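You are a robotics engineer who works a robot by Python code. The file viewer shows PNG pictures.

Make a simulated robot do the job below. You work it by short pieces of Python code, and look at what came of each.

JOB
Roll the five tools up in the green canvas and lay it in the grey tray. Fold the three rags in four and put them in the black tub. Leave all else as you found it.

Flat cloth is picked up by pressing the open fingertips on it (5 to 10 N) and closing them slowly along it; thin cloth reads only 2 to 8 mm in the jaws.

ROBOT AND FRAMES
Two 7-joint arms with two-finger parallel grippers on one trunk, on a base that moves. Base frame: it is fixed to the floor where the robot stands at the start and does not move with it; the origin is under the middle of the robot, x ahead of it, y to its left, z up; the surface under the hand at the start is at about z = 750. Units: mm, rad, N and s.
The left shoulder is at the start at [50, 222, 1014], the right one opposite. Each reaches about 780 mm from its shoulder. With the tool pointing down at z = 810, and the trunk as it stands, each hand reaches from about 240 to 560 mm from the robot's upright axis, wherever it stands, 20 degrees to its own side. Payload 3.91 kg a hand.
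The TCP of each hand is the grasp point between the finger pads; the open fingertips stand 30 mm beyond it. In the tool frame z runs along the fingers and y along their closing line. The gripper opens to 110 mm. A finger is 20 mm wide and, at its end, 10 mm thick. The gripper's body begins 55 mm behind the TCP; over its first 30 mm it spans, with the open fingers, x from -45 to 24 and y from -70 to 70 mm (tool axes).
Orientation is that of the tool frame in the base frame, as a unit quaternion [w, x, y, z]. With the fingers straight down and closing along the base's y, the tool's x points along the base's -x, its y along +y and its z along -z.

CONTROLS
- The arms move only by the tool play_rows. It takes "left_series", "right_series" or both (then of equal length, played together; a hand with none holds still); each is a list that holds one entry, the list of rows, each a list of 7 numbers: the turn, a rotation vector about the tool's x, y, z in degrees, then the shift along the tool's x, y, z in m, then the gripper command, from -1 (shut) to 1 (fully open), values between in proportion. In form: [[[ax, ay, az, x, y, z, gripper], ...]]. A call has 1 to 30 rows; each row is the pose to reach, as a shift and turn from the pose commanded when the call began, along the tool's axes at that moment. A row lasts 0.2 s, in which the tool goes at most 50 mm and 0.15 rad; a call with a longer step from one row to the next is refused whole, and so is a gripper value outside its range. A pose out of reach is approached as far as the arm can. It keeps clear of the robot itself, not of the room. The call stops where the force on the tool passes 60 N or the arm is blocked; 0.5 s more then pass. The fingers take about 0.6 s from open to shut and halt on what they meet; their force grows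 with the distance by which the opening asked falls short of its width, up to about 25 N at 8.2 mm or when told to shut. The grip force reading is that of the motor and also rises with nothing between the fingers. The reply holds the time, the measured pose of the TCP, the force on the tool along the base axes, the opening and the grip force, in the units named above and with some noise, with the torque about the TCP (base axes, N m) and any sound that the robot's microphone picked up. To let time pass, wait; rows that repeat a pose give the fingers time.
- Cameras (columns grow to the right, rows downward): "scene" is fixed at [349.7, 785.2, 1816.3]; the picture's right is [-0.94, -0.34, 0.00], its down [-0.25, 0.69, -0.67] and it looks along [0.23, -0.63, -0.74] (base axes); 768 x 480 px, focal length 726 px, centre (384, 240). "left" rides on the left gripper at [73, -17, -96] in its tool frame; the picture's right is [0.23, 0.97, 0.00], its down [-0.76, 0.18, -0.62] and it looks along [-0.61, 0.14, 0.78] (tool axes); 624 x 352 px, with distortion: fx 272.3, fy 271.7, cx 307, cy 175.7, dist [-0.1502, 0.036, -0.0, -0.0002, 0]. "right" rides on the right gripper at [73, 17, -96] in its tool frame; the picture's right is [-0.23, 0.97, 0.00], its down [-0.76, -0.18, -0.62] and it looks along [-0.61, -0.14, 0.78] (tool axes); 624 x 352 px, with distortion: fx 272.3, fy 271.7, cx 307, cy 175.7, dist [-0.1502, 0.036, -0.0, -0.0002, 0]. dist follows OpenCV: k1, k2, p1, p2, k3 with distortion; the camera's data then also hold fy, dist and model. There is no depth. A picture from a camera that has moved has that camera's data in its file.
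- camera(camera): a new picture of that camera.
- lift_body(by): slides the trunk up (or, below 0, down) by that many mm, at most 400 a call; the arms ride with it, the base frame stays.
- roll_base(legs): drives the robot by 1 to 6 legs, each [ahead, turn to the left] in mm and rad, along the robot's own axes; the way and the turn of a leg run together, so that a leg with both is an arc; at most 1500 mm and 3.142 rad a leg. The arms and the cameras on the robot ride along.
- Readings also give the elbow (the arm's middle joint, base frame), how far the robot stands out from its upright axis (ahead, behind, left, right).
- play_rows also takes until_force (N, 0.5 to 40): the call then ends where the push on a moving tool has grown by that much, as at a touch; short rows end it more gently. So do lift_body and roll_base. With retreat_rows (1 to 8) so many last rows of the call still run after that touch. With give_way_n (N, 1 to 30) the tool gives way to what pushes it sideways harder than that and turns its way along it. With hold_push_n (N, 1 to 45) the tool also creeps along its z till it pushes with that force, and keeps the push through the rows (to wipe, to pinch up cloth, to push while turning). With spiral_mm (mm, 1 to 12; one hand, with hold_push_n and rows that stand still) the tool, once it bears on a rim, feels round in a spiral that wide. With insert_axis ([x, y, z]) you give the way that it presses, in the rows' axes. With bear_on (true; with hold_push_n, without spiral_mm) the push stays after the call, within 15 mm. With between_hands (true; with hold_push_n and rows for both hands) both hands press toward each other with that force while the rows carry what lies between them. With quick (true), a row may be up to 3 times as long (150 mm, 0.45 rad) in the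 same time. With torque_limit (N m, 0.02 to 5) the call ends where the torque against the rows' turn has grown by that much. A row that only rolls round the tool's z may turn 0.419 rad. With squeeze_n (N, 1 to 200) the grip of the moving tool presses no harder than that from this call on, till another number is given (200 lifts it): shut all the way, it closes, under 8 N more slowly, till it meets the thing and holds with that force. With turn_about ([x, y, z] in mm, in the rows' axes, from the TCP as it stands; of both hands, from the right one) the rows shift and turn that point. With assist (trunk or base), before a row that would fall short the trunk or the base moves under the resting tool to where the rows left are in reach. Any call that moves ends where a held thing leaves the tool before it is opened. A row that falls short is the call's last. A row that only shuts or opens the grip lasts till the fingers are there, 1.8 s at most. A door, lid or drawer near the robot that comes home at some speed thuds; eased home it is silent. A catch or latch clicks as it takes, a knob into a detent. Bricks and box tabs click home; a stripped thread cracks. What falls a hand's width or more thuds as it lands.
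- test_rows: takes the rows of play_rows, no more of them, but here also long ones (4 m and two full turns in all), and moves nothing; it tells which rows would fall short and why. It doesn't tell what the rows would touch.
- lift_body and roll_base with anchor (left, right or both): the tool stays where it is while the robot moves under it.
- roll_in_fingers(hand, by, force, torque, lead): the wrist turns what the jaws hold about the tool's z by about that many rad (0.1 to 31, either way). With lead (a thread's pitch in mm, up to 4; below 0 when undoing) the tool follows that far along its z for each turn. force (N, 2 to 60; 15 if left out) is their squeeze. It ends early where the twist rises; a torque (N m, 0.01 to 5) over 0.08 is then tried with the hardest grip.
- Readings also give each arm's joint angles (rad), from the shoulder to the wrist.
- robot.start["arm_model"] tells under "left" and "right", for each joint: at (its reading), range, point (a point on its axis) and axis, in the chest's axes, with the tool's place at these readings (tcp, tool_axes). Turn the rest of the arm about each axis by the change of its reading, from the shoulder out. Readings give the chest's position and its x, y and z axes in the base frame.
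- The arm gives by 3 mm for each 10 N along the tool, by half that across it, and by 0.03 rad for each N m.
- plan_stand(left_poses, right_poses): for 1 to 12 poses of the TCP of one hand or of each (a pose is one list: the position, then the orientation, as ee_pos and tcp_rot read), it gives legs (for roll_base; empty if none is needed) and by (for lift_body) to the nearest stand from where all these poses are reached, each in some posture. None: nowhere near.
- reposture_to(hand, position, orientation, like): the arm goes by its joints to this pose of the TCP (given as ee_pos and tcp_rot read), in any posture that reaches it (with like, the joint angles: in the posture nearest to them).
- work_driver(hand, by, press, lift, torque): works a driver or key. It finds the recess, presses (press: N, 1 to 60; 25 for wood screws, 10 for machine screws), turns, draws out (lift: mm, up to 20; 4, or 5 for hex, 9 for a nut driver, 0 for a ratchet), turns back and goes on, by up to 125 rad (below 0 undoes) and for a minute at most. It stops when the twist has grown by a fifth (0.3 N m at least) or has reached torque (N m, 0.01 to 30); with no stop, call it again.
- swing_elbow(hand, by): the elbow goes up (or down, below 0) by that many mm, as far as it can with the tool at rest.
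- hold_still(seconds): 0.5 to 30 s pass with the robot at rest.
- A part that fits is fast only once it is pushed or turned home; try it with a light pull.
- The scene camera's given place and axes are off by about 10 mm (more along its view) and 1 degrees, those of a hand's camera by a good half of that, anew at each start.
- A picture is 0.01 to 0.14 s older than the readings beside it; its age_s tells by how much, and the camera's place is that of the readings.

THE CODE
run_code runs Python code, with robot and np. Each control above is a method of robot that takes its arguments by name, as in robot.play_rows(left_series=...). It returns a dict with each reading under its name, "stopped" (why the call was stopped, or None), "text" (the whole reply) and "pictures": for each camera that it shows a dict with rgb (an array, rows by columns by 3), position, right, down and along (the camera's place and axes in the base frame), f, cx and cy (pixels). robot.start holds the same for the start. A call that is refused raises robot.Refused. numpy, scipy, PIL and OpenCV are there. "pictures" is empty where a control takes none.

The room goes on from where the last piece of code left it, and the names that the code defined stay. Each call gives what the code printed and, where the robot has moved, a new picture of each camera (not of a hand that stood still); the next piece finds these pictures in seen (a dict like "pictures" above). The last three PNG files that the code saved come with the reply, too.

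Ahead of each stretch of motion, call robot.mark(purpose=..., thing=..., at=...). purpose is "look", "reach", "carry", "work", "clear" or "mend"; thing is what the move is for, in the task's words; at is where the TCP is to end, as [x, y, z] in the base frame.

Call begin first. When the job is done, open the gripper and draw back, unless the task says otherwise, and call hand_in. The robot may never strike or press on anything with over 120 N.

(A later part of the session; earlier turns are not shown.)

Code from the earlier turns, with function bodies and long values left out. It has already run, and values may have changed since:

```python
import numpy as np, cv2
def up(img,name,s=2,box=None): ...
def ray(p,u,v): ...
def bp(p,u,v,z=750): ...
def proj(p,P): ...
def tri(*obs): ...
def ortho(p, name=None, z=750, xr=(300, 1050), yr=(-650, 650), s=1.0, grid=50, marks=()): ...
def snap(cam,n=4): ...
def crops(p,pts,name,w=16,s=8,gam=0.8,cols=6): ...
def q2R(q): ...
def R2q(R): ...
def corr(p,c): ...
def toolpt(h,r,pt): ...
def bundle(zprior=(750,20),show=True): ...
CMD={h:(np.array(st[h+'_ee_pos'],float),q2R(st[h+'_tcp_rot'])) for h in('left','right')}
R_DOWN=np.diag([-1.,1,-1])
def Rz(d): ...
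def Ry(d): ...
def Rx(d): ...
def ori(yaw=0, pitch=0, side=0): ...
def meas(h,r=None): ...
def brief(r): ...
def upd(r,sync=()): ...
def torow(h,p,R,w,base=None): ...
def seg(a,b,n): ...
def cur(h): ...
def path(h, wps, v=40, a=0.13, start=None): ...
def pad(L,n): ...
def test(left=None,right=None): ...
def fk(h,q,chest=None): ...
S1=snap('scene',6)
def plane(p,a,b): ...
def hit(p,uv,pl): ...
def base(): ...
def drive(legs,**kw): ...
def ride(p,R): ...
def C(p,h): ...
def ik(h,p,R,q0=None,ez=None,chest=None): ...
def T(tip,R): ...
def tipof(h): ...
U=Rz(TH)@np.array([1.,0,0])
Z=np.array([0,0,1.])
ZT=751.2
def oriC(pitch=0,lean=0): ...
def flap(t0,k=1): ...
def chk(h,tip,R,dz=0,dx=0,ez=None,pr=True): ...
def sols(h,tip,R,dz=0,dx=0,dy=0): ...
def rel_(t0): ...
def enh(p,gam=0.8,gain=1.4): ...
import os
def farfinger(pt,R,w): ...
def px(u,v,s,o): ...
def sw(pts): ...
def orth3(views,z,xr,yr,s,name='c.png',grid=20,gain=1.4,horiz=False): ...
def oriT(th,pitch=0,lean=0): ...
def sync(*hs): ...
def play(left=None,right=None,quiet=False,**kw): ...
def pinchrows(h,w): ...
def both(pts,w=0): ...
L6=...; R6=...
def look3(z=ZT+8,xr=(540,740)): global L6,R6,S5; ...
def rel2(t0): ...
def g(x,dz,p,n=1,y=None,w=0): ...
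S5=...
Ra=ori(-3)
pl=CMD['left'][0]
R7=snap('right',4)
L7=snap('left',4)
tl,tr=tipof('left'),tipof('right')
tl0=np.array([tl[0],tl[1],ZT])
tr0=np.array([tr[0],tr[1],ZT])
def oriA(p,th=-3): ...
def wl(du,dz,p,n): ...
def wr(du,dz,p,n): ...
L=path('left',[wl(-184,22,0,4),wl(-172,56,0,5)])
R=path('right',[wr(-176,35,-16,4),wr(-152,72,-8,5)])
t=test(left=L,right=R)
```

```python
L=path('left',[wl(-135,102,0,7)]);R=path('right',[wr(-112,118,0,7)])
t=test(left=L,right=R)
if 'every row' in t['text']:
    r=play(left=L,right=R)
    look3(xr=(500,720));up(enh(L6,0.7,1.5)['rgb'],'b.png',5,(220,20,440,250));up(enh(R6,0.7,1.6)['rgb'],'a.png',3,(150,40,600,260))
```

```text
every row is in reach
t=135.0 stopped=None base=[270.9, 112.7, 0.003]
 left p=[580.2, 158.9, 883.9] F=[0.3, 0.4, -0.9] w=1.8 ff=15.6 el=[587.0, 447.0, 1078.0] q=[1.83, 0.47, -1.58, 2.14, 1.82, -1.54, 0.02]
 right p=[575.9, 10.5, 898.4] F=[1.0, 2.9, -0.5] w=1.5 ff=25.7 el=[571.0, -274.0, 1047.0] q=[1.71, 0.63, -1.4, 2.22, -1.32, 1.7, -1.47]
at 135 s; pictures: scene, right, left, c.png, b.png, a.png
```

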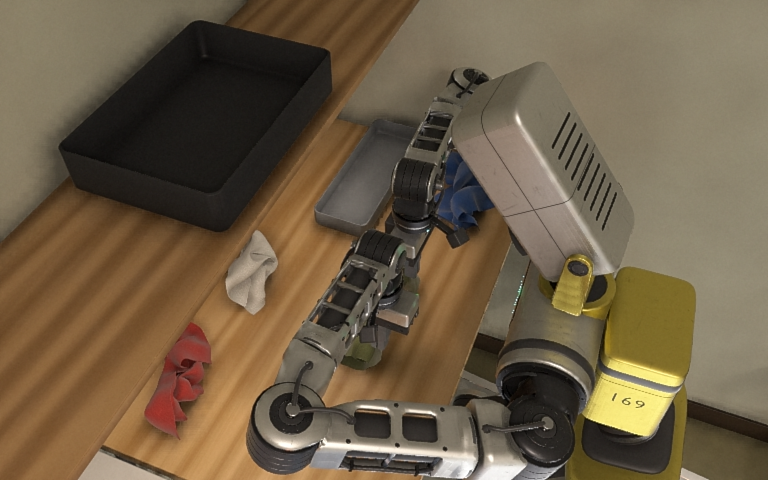

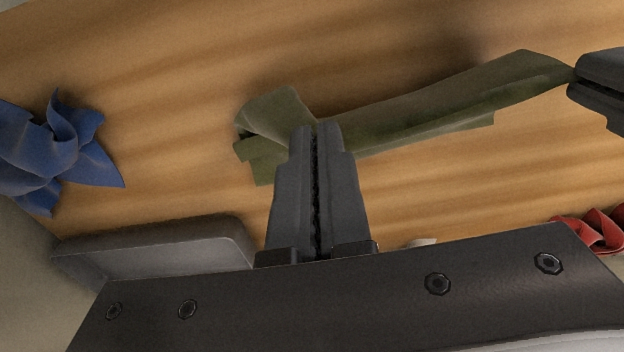

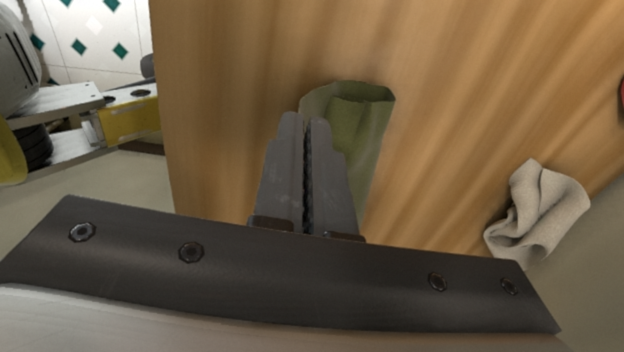

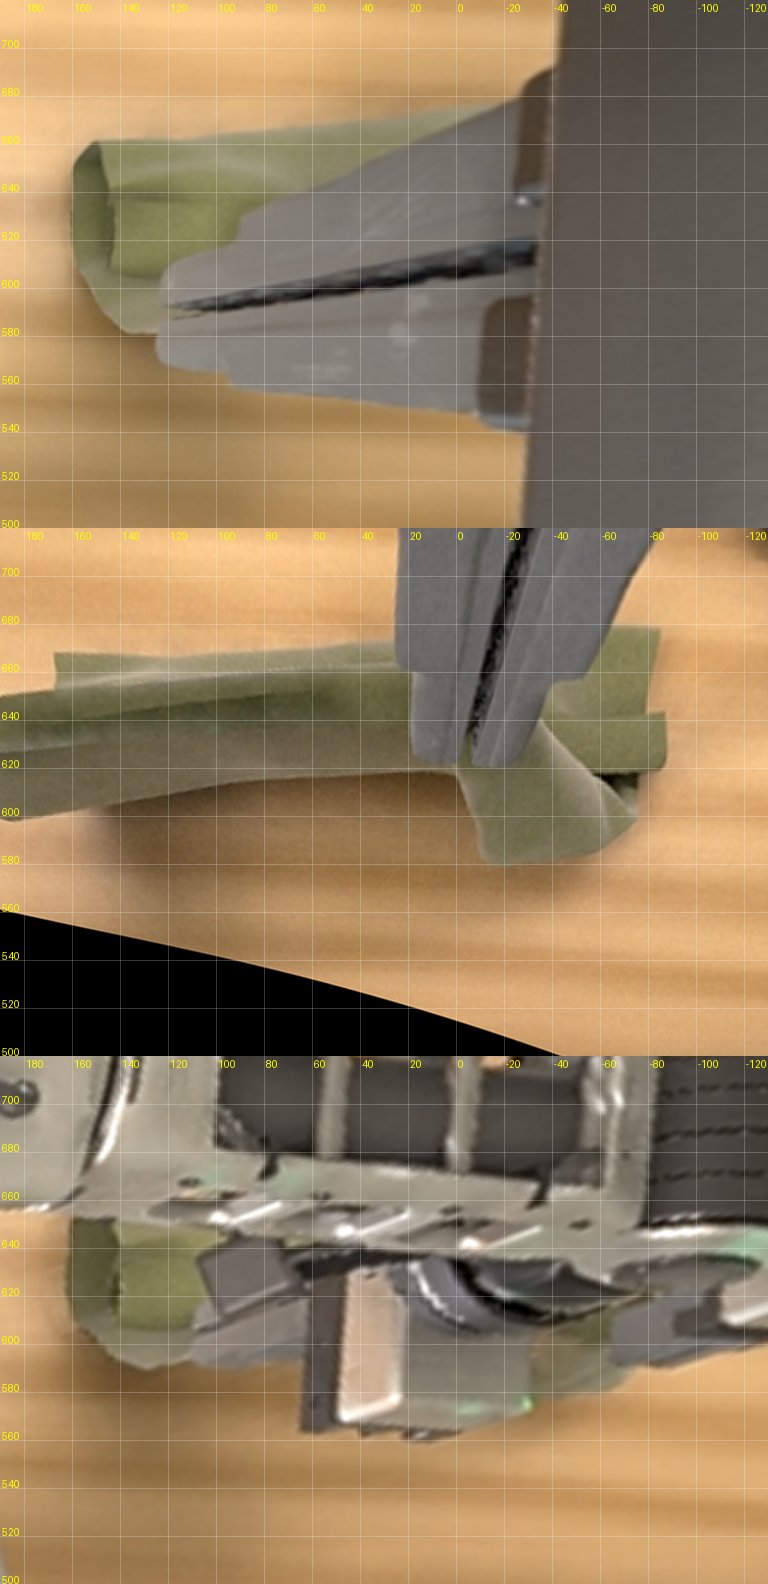

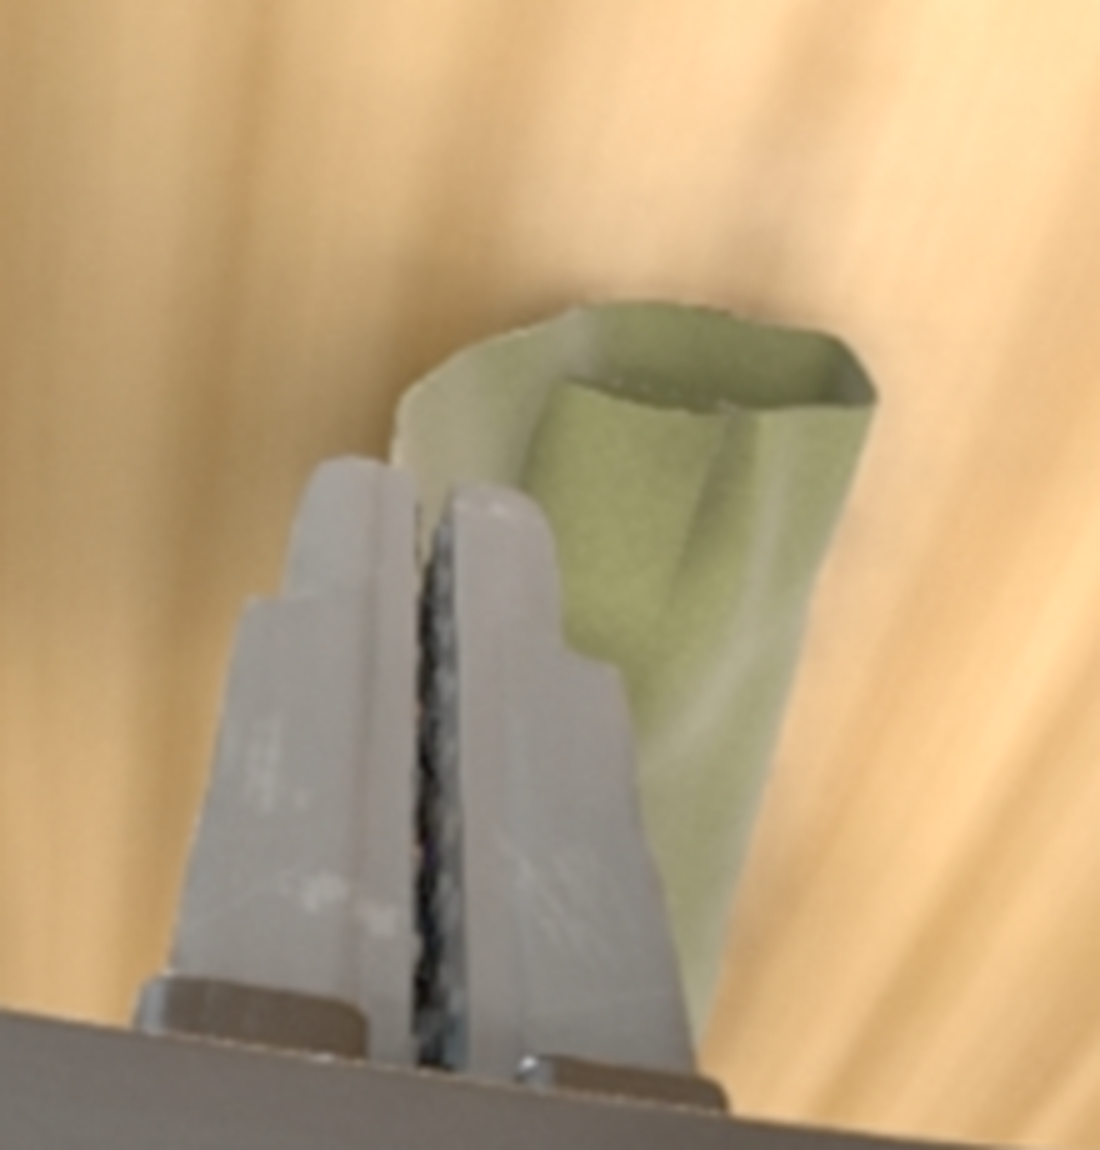

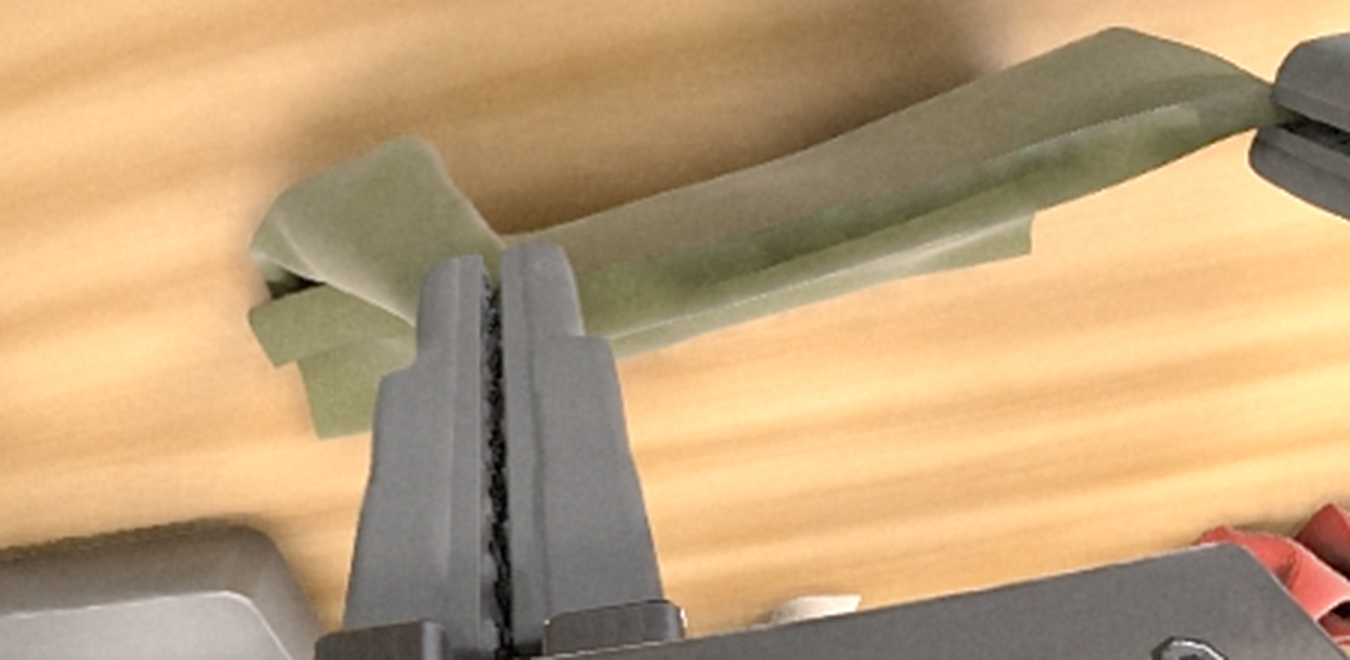

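```python
def al(x,dz,p,n): R=oriT(-2,p);return (T([x,158,ZT+dz],R),R,0,n)
def ar(x,dz,p,n): R=oriA(p,-2);return (T([x,10,ZT+dz],R),R,0,n)
L=path('left',[al(610,124,4,4)]);R=path('right',[ar(610,138,4,4)])
r=play(left=L,right=R,quiet=True)
L8=snap('left',3);R8=snap('right',3)
orth3([C(L8,'left'),C(R8,'right')],ZT+10,(540,740),(-130,190),2.6,name='c.png');up(enh(L8,0.7,1.5)['rgb'],'b.png',5,(220,20,440,250))
```

```text
resync right [ 1.3 -0.1 -1.4]
at 137 s; pictures: scene, right, left, c.png, b.png
```

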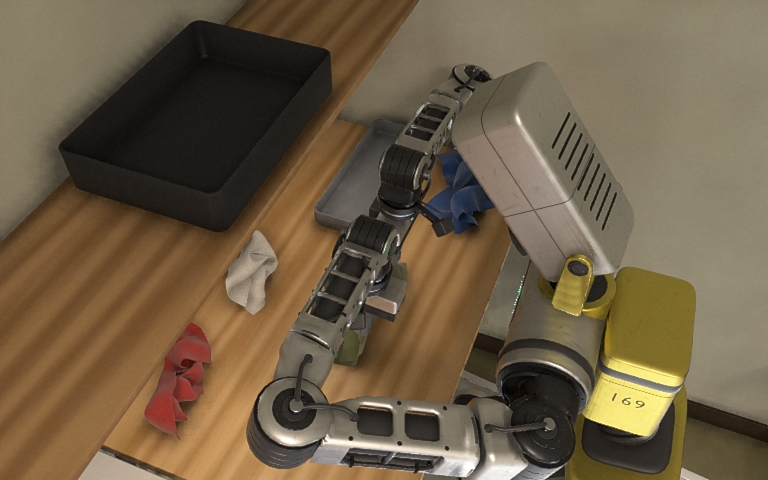

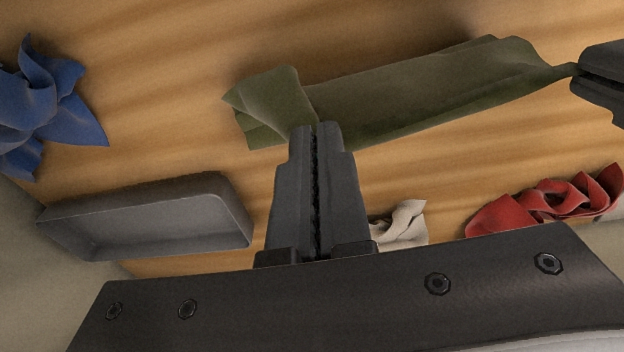

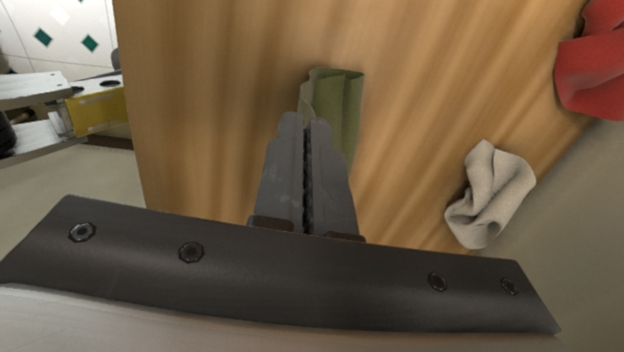

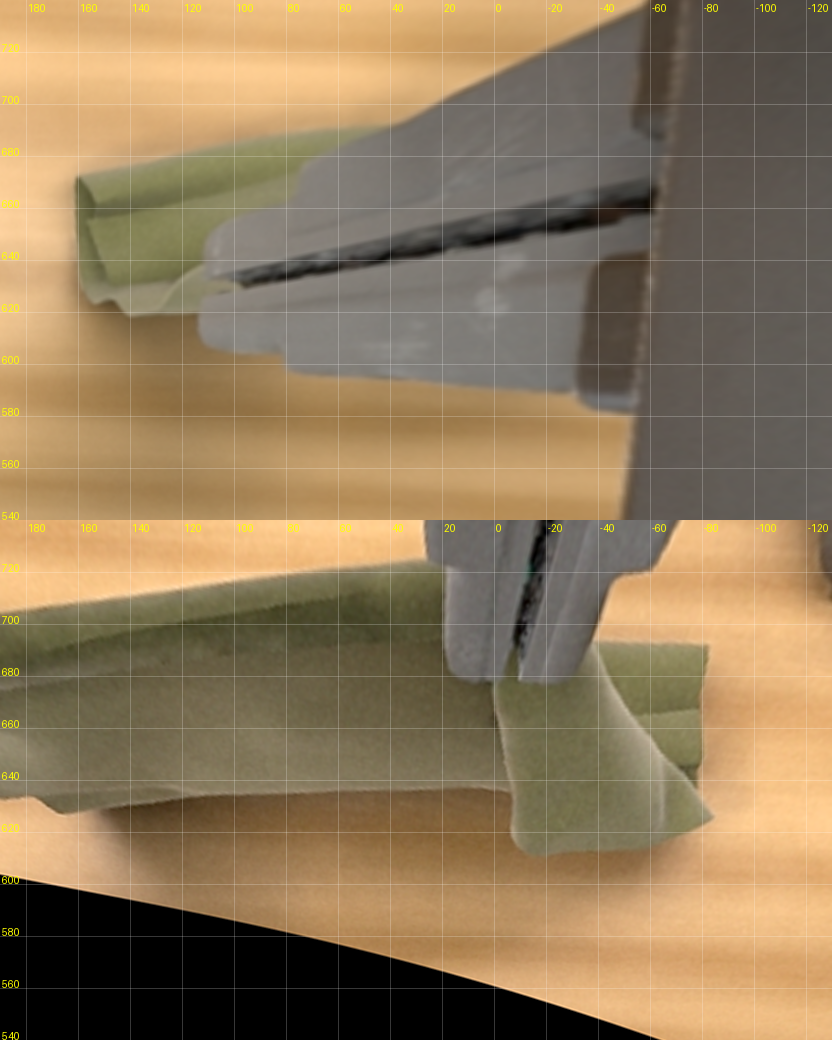

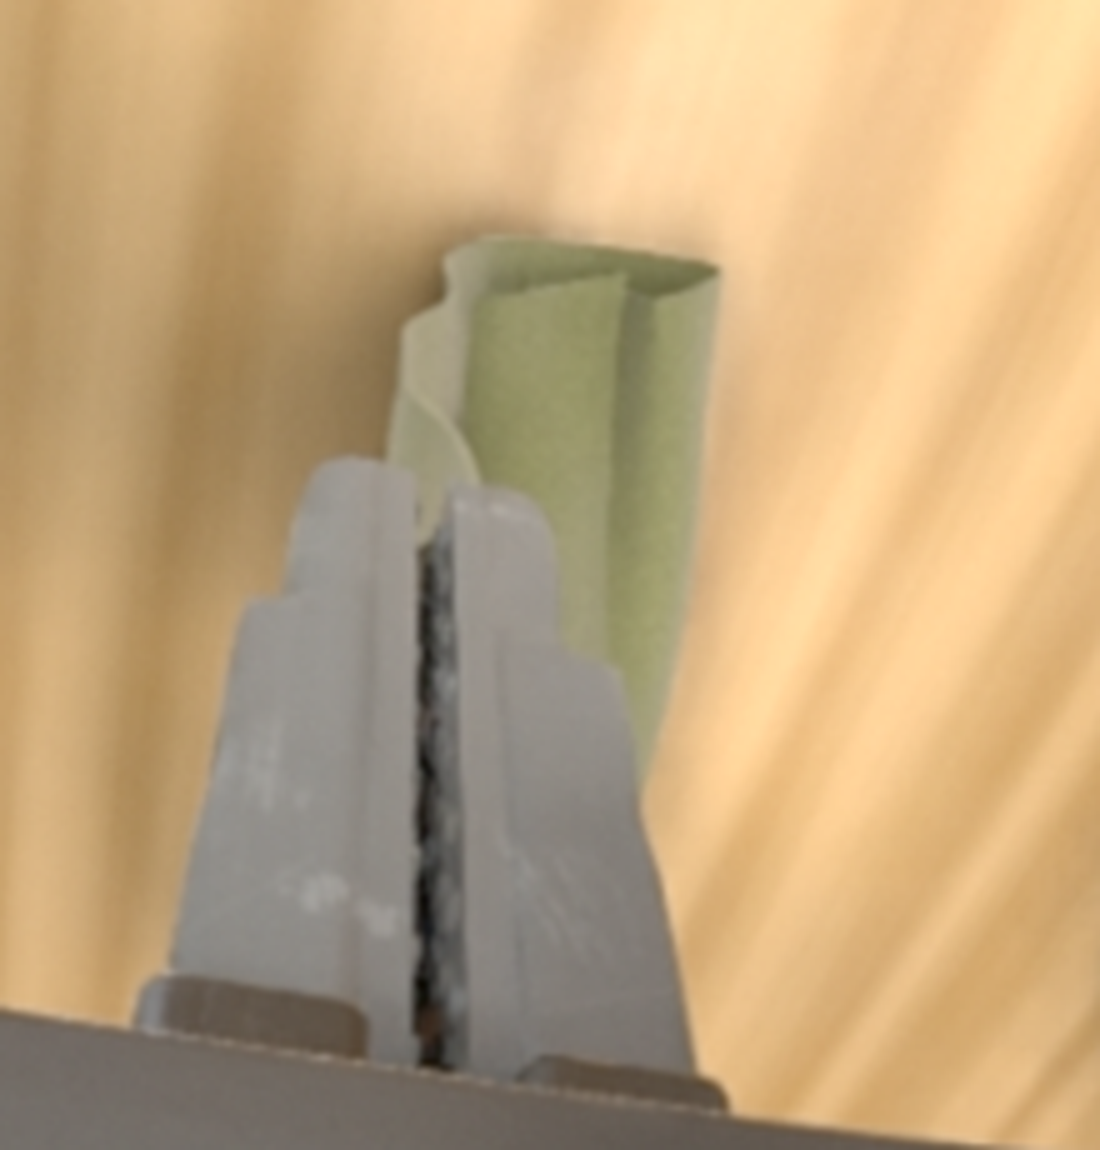

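```python
def al(x,dz,p,n,y=158): R=oriT(0,p);return (T([x,y,ZT+dz],R),R,0,n)
def ar(x,dz,p,n,y=10): R=oriA(p,0);return (T([x,y,ZT+dz],R),R,0,n)
L=path('left',[al(640,127,14,2),al(680,118,22,2),al(715,90,18,2),al(735,50,5,3),al(737,22,-8,2),al(732,8,-18,2)])
R=path('right',[ar(643,138,14,2),ar(688,128,22,2),ar(726,98,18,2),ar(748,55,5,3),ar(750,24,-8,2),ar(746,8,-18,2)])
t=test(left=L,right=R)
if 'every row' in t['text']:
    robot.mark(purpose='work',thing='green canvas: wind it over the tools',at=R[-1][0].tolist())
    r=play(left=L,right=R);look3(xr=(600,800))
```

```text
every row is in reach
resync left [0.9 0.2 1.5]
t=140.0 stopped=None base=[270.9, 112.7, 0.003]
 left p=[742.2, 158.2, 789.2] F=[1.4, 0.3, -0.9] w=1.8 ff=15.7 el=[616.0, 378.0, 1001.0] q=[1.56, 0.23, -1.68, 1.17, 1.85, -1.65, -0.63]
 right p=[754.4, 10.3, 787.7] F=[0.4, 1.6, 1.7] w=1.5 ff=26.2 el=[609.0, -193.0, 982.0] q=[1.48, 0.33, -1.55, 1.18, -1.41, 1.74, -2.28]
at 140 s; pictures: scene, right, left, c.png, a.png
```

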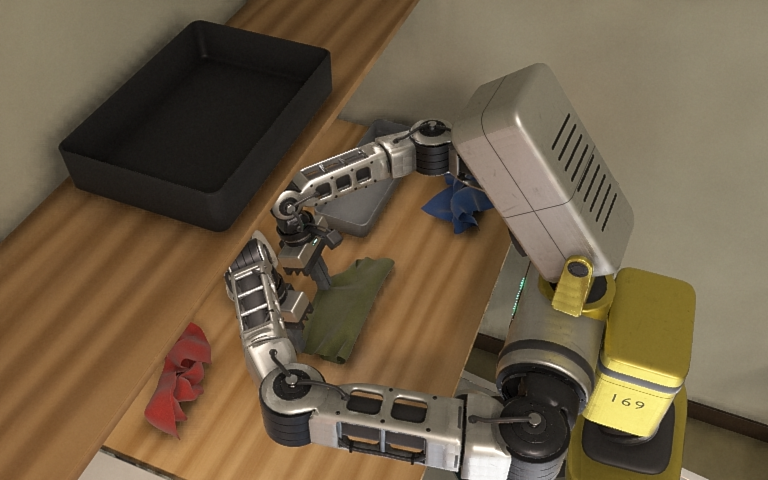

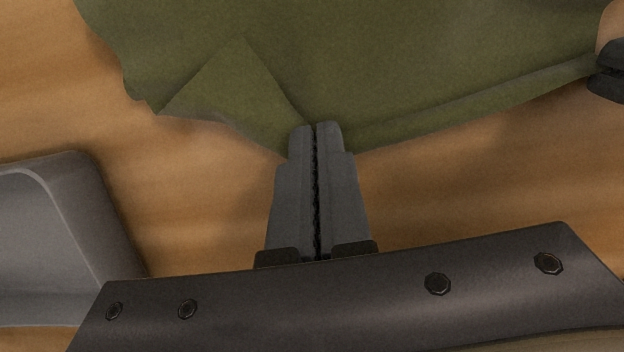

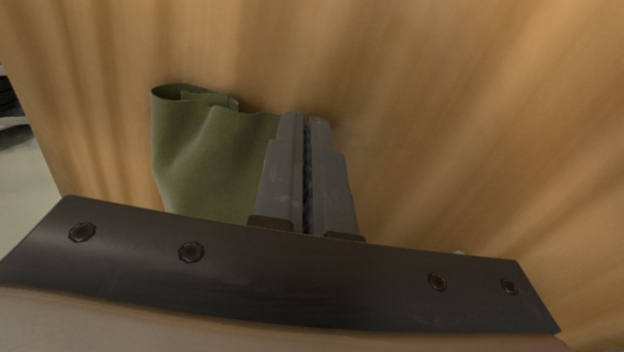

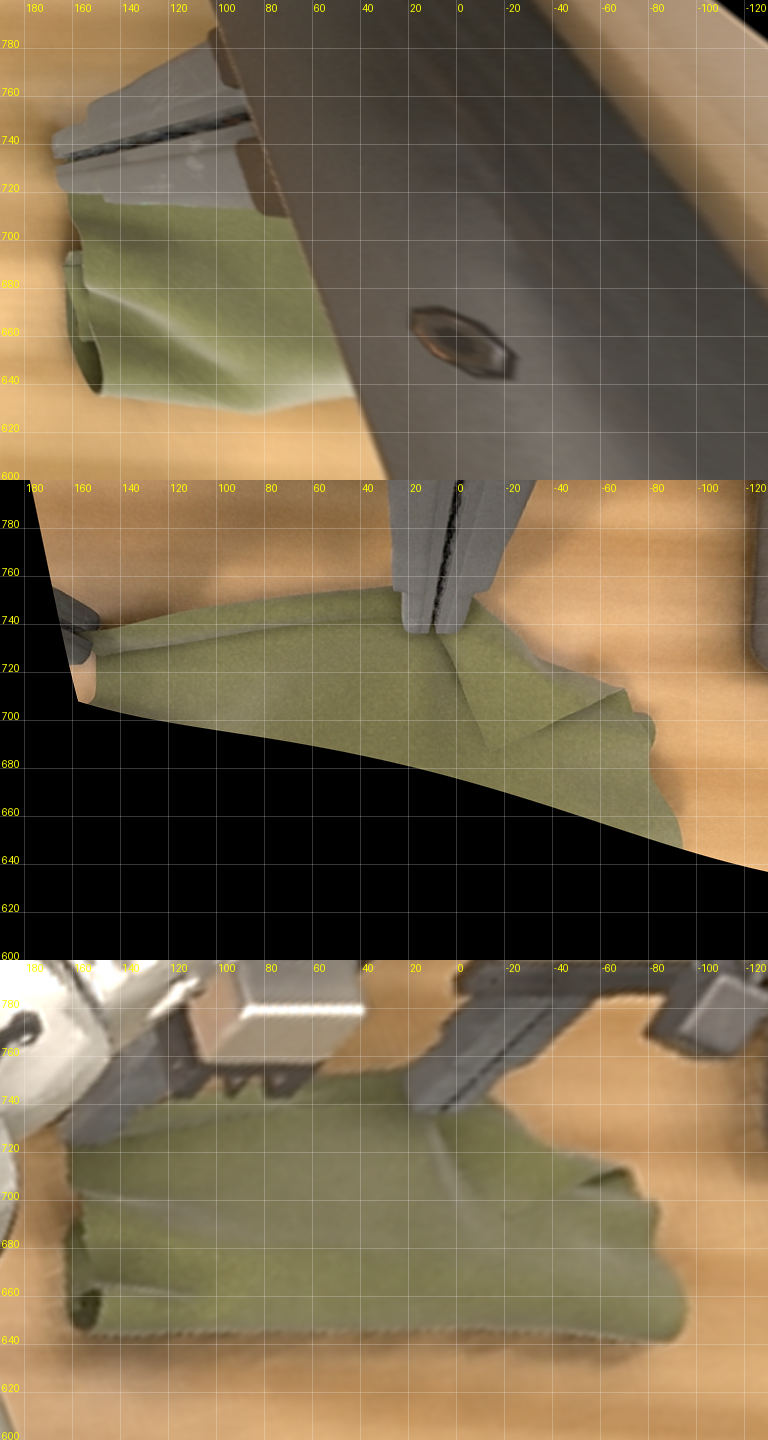

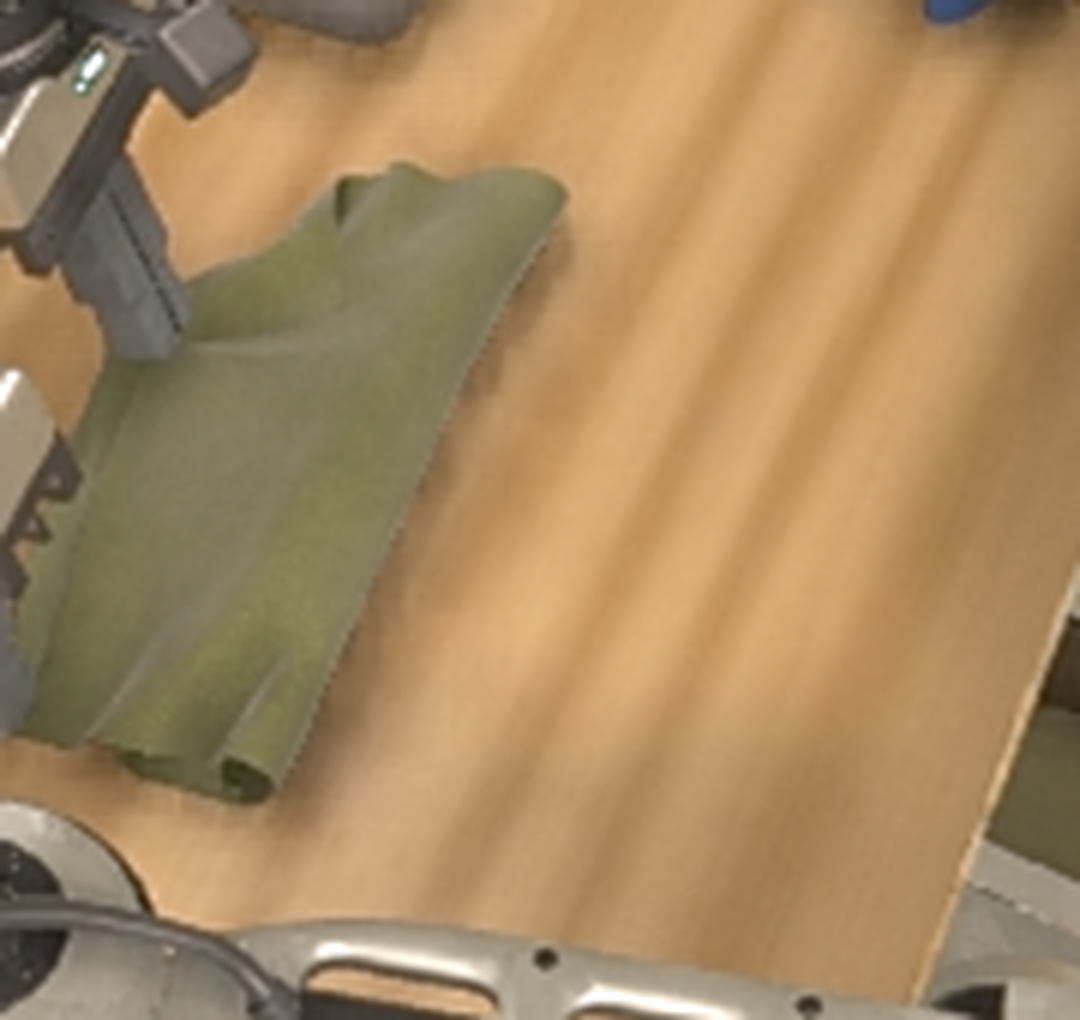

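```python
tl,tr=tipof('left'),tipof('right')
X=np.array([1.,0,0])
def rel3(t0,f): return [(T(t0+X*4+Z*1,f(-18)),f(-18),16,2),(T(t0+X*24+Z*2,f(-10)),f(-10),16,3),(T(t0+X*26+Z*34,f(0)),f(0),24,2)]
Rg=oriT(0);Rpark=oriT(0,0,-20)
L=path('left',rel3(tl,lambda p:oriT(0,p))+[(T([690,255,ZT+80],Rpark),Rpark,90,8)])
R=path('right',rel3(tr,lambda p:oriA(p,0))+[(T([672,38,ZT+52],Rg),Rg,72,11)],a=0.148)
t=test(left=L,right=R)
if 'every row' in t['text']:
    robot.mark(purpose='reach',thing='roll of green canvas',at=R[-1][0].tolist())
    r=play(left=L,right=R);look3(xr=(600,800));os.remove('a.png')
up(enh(R8,0.7,1.5)['rgb'],'a.png',5,(20,150,280,280));up(enh(S5,0.8,1.2)['rgb'],'b.png',8,(305,110,430,245))
```

```text
every row is in reach
t=143.9 stopped=None base=[270.9, 112.7, 0.003]
 left p=[689.2, 265.7, 859.0] F=[0.9, -0.2, -0.7] w=90.0 ff=0.1 el=[513.0, 559.0, 1023.0] q=[1.63, 0.94, -1.56, 1.92, 1.82, -1.33, -0.6]
 right p=[671.6, 38.2, 833.5] F=[1.9, 1.1, 0.0] w=71.8 ff=0.0 el=[593.0, -239.0, 1016.0] q=[1.59, 0.5, -1.55, 1.86, -1.55, 1.6, -0.21]
at 144 s; pictures: scene, right, left, c.png, a.png, b.png
```

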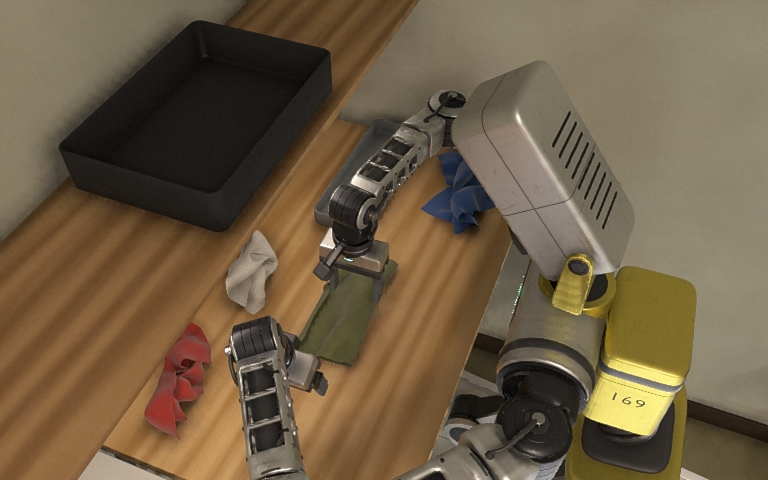

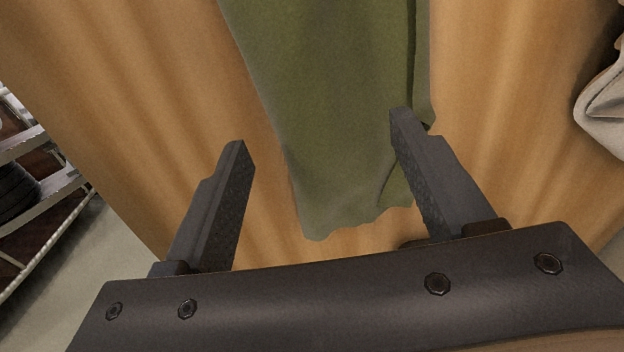

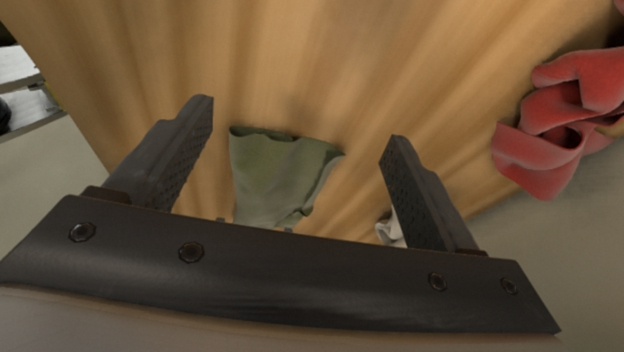

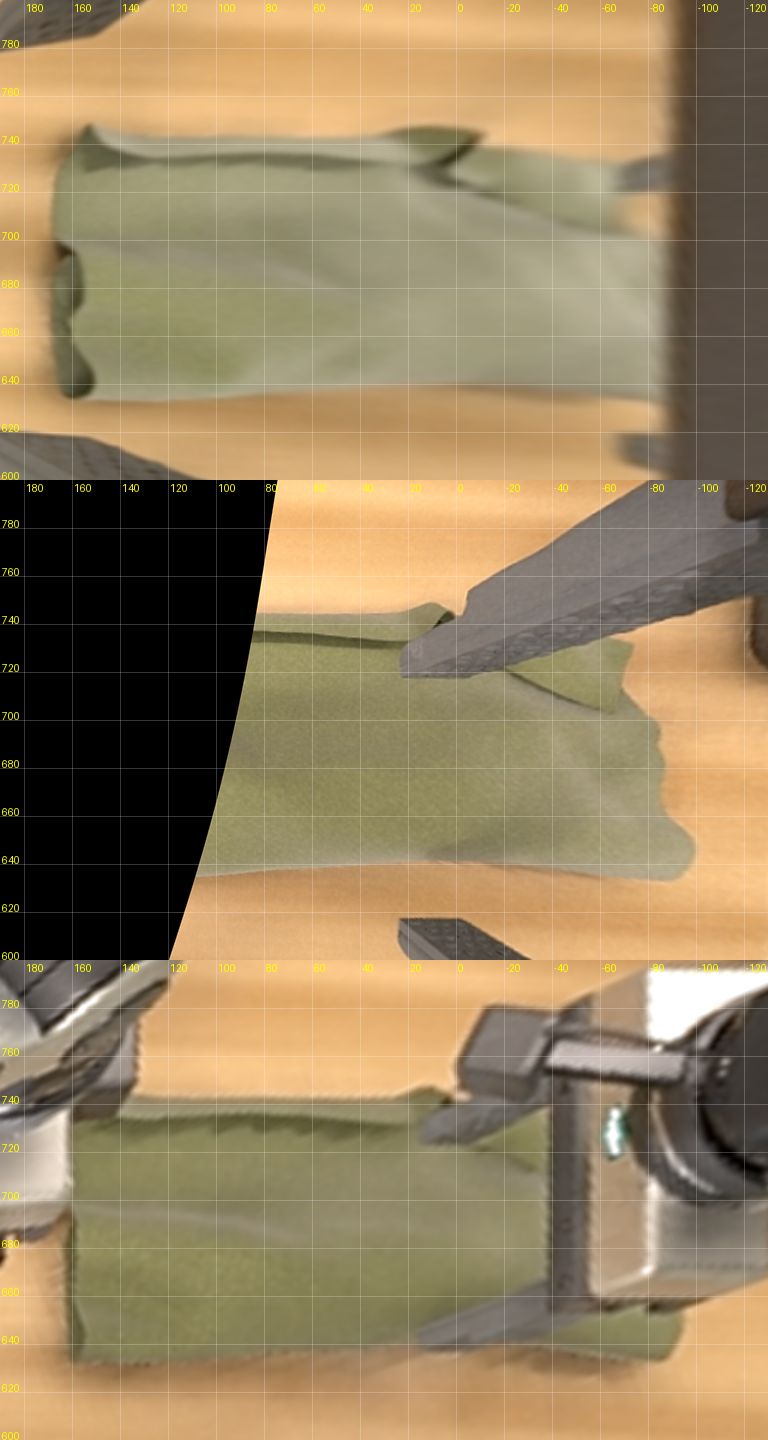

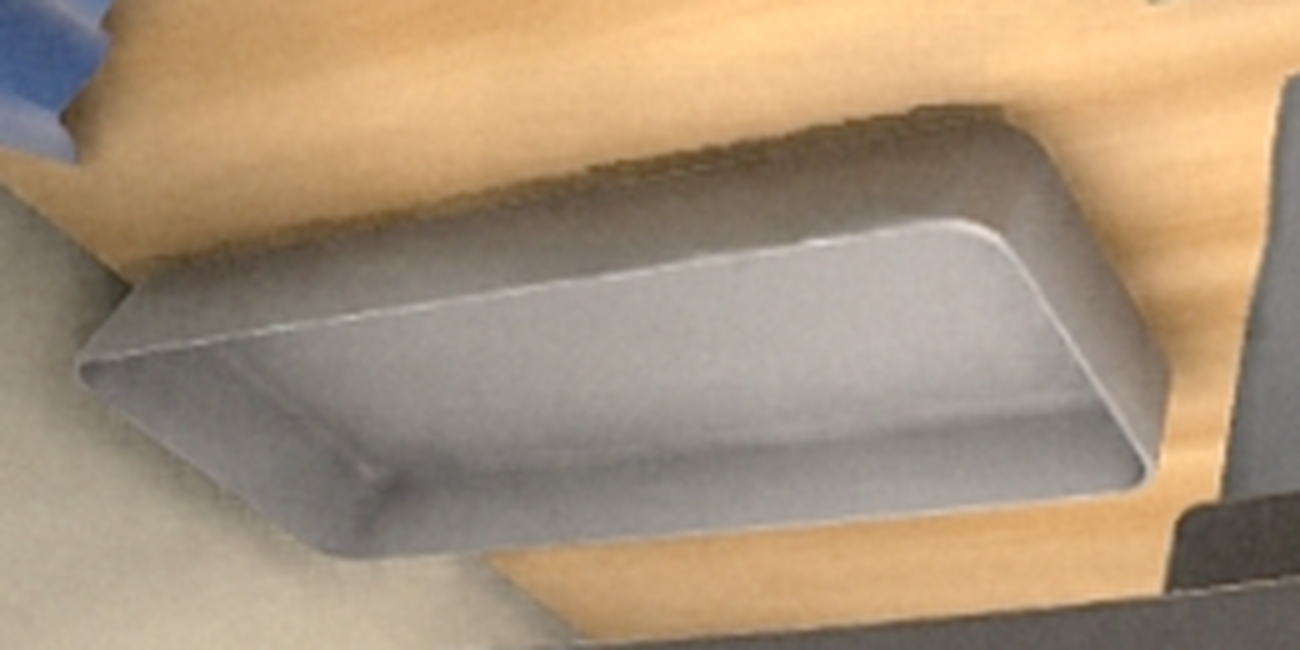

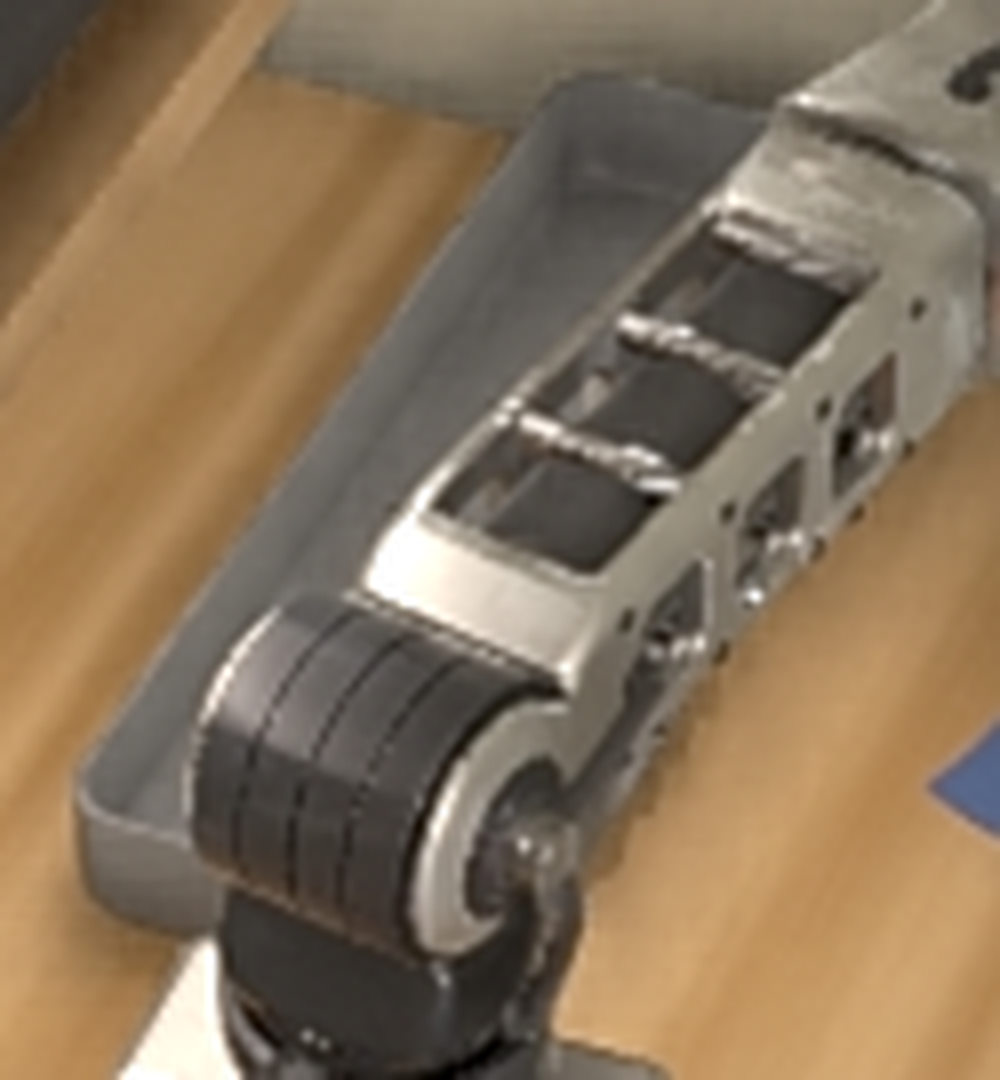

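```python
Sc=C(S1,'scene');R8c=C(R8,'right')
print(tri((Sc,316,210.5),(R8c,*px(1150,480,5,(20,150)))),tri((Sc,364.5,225),(R8c,*px(985,230,5,(20,150)))),tri((Sc,422.5,131),(R8c,*px(80,372,5,(20,150)))))
orth3([Sc,R8c],ZT+36,(670,880),(-490,-90),2.6,name='c.png',gain=1.2)
```

```text
(array([ 825.3, -137.5,  791.7]), [np.float64(0.8), np.float64(0.8)]) (array([ 717.5, -129.3,  795.8]), [np.float64(1.1), np.float64(1.1)]) (array([ 710.8, -468.4,  776.9]), [np.float64(4.5), np.float64(4.5)])
at 144 s; pictures: c.png
```

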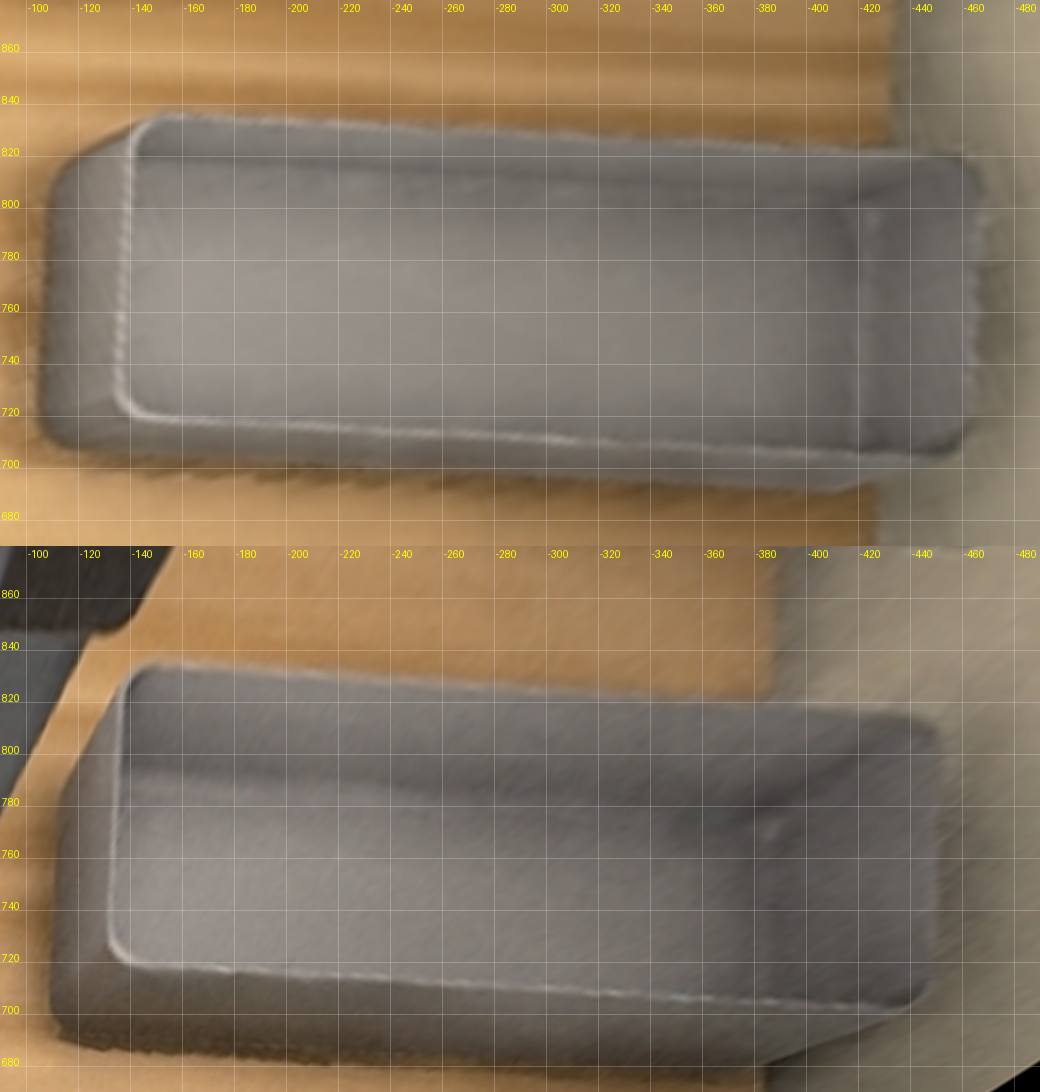

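```python
robot.mark(purpose='reach',thing='roll of green canvas',at=T([671,38,ZT+5],Rg).tolist())
r=play(right=path('right',[(T([671,38,ZT+28],Rg),Rg,73),(T([671,38,ZT+5],Rg),Rg,73,3)]),quiet=True)
r=play(right=path('right',[(None,None,0),(None,None,0,2)]),squeeze_n=10)
look3(xr=(600,800));up(enh(L6)['rgb'],'b.png',5,(190,80,400,250));os.remove('c.png')
```

```text
t=147.7 stopped=None base=[270.9, 112.7, 0.003]
 left p=[689.3, 265.5, 859.1] F=[0.8, -0.4, -0.4] w=90.0 ff=0.1 el=[513.0, 558.0, 1023.0] q=[1.63, 0.94, -1.56, 1.92, 1.82, -1.33, -0.6]
 right p=[670.9, 37.8, 786.8] F=[0.1, 0.1, 1.0] w=41.8 ff=9.2 el=[592.0, -239.0, 993.0] q=[1.51, 0.5, -1.61, 1.86, -1.65, 1.52, -0.21]
at 148 s; pictures: scene, right, a.png, b.png
```

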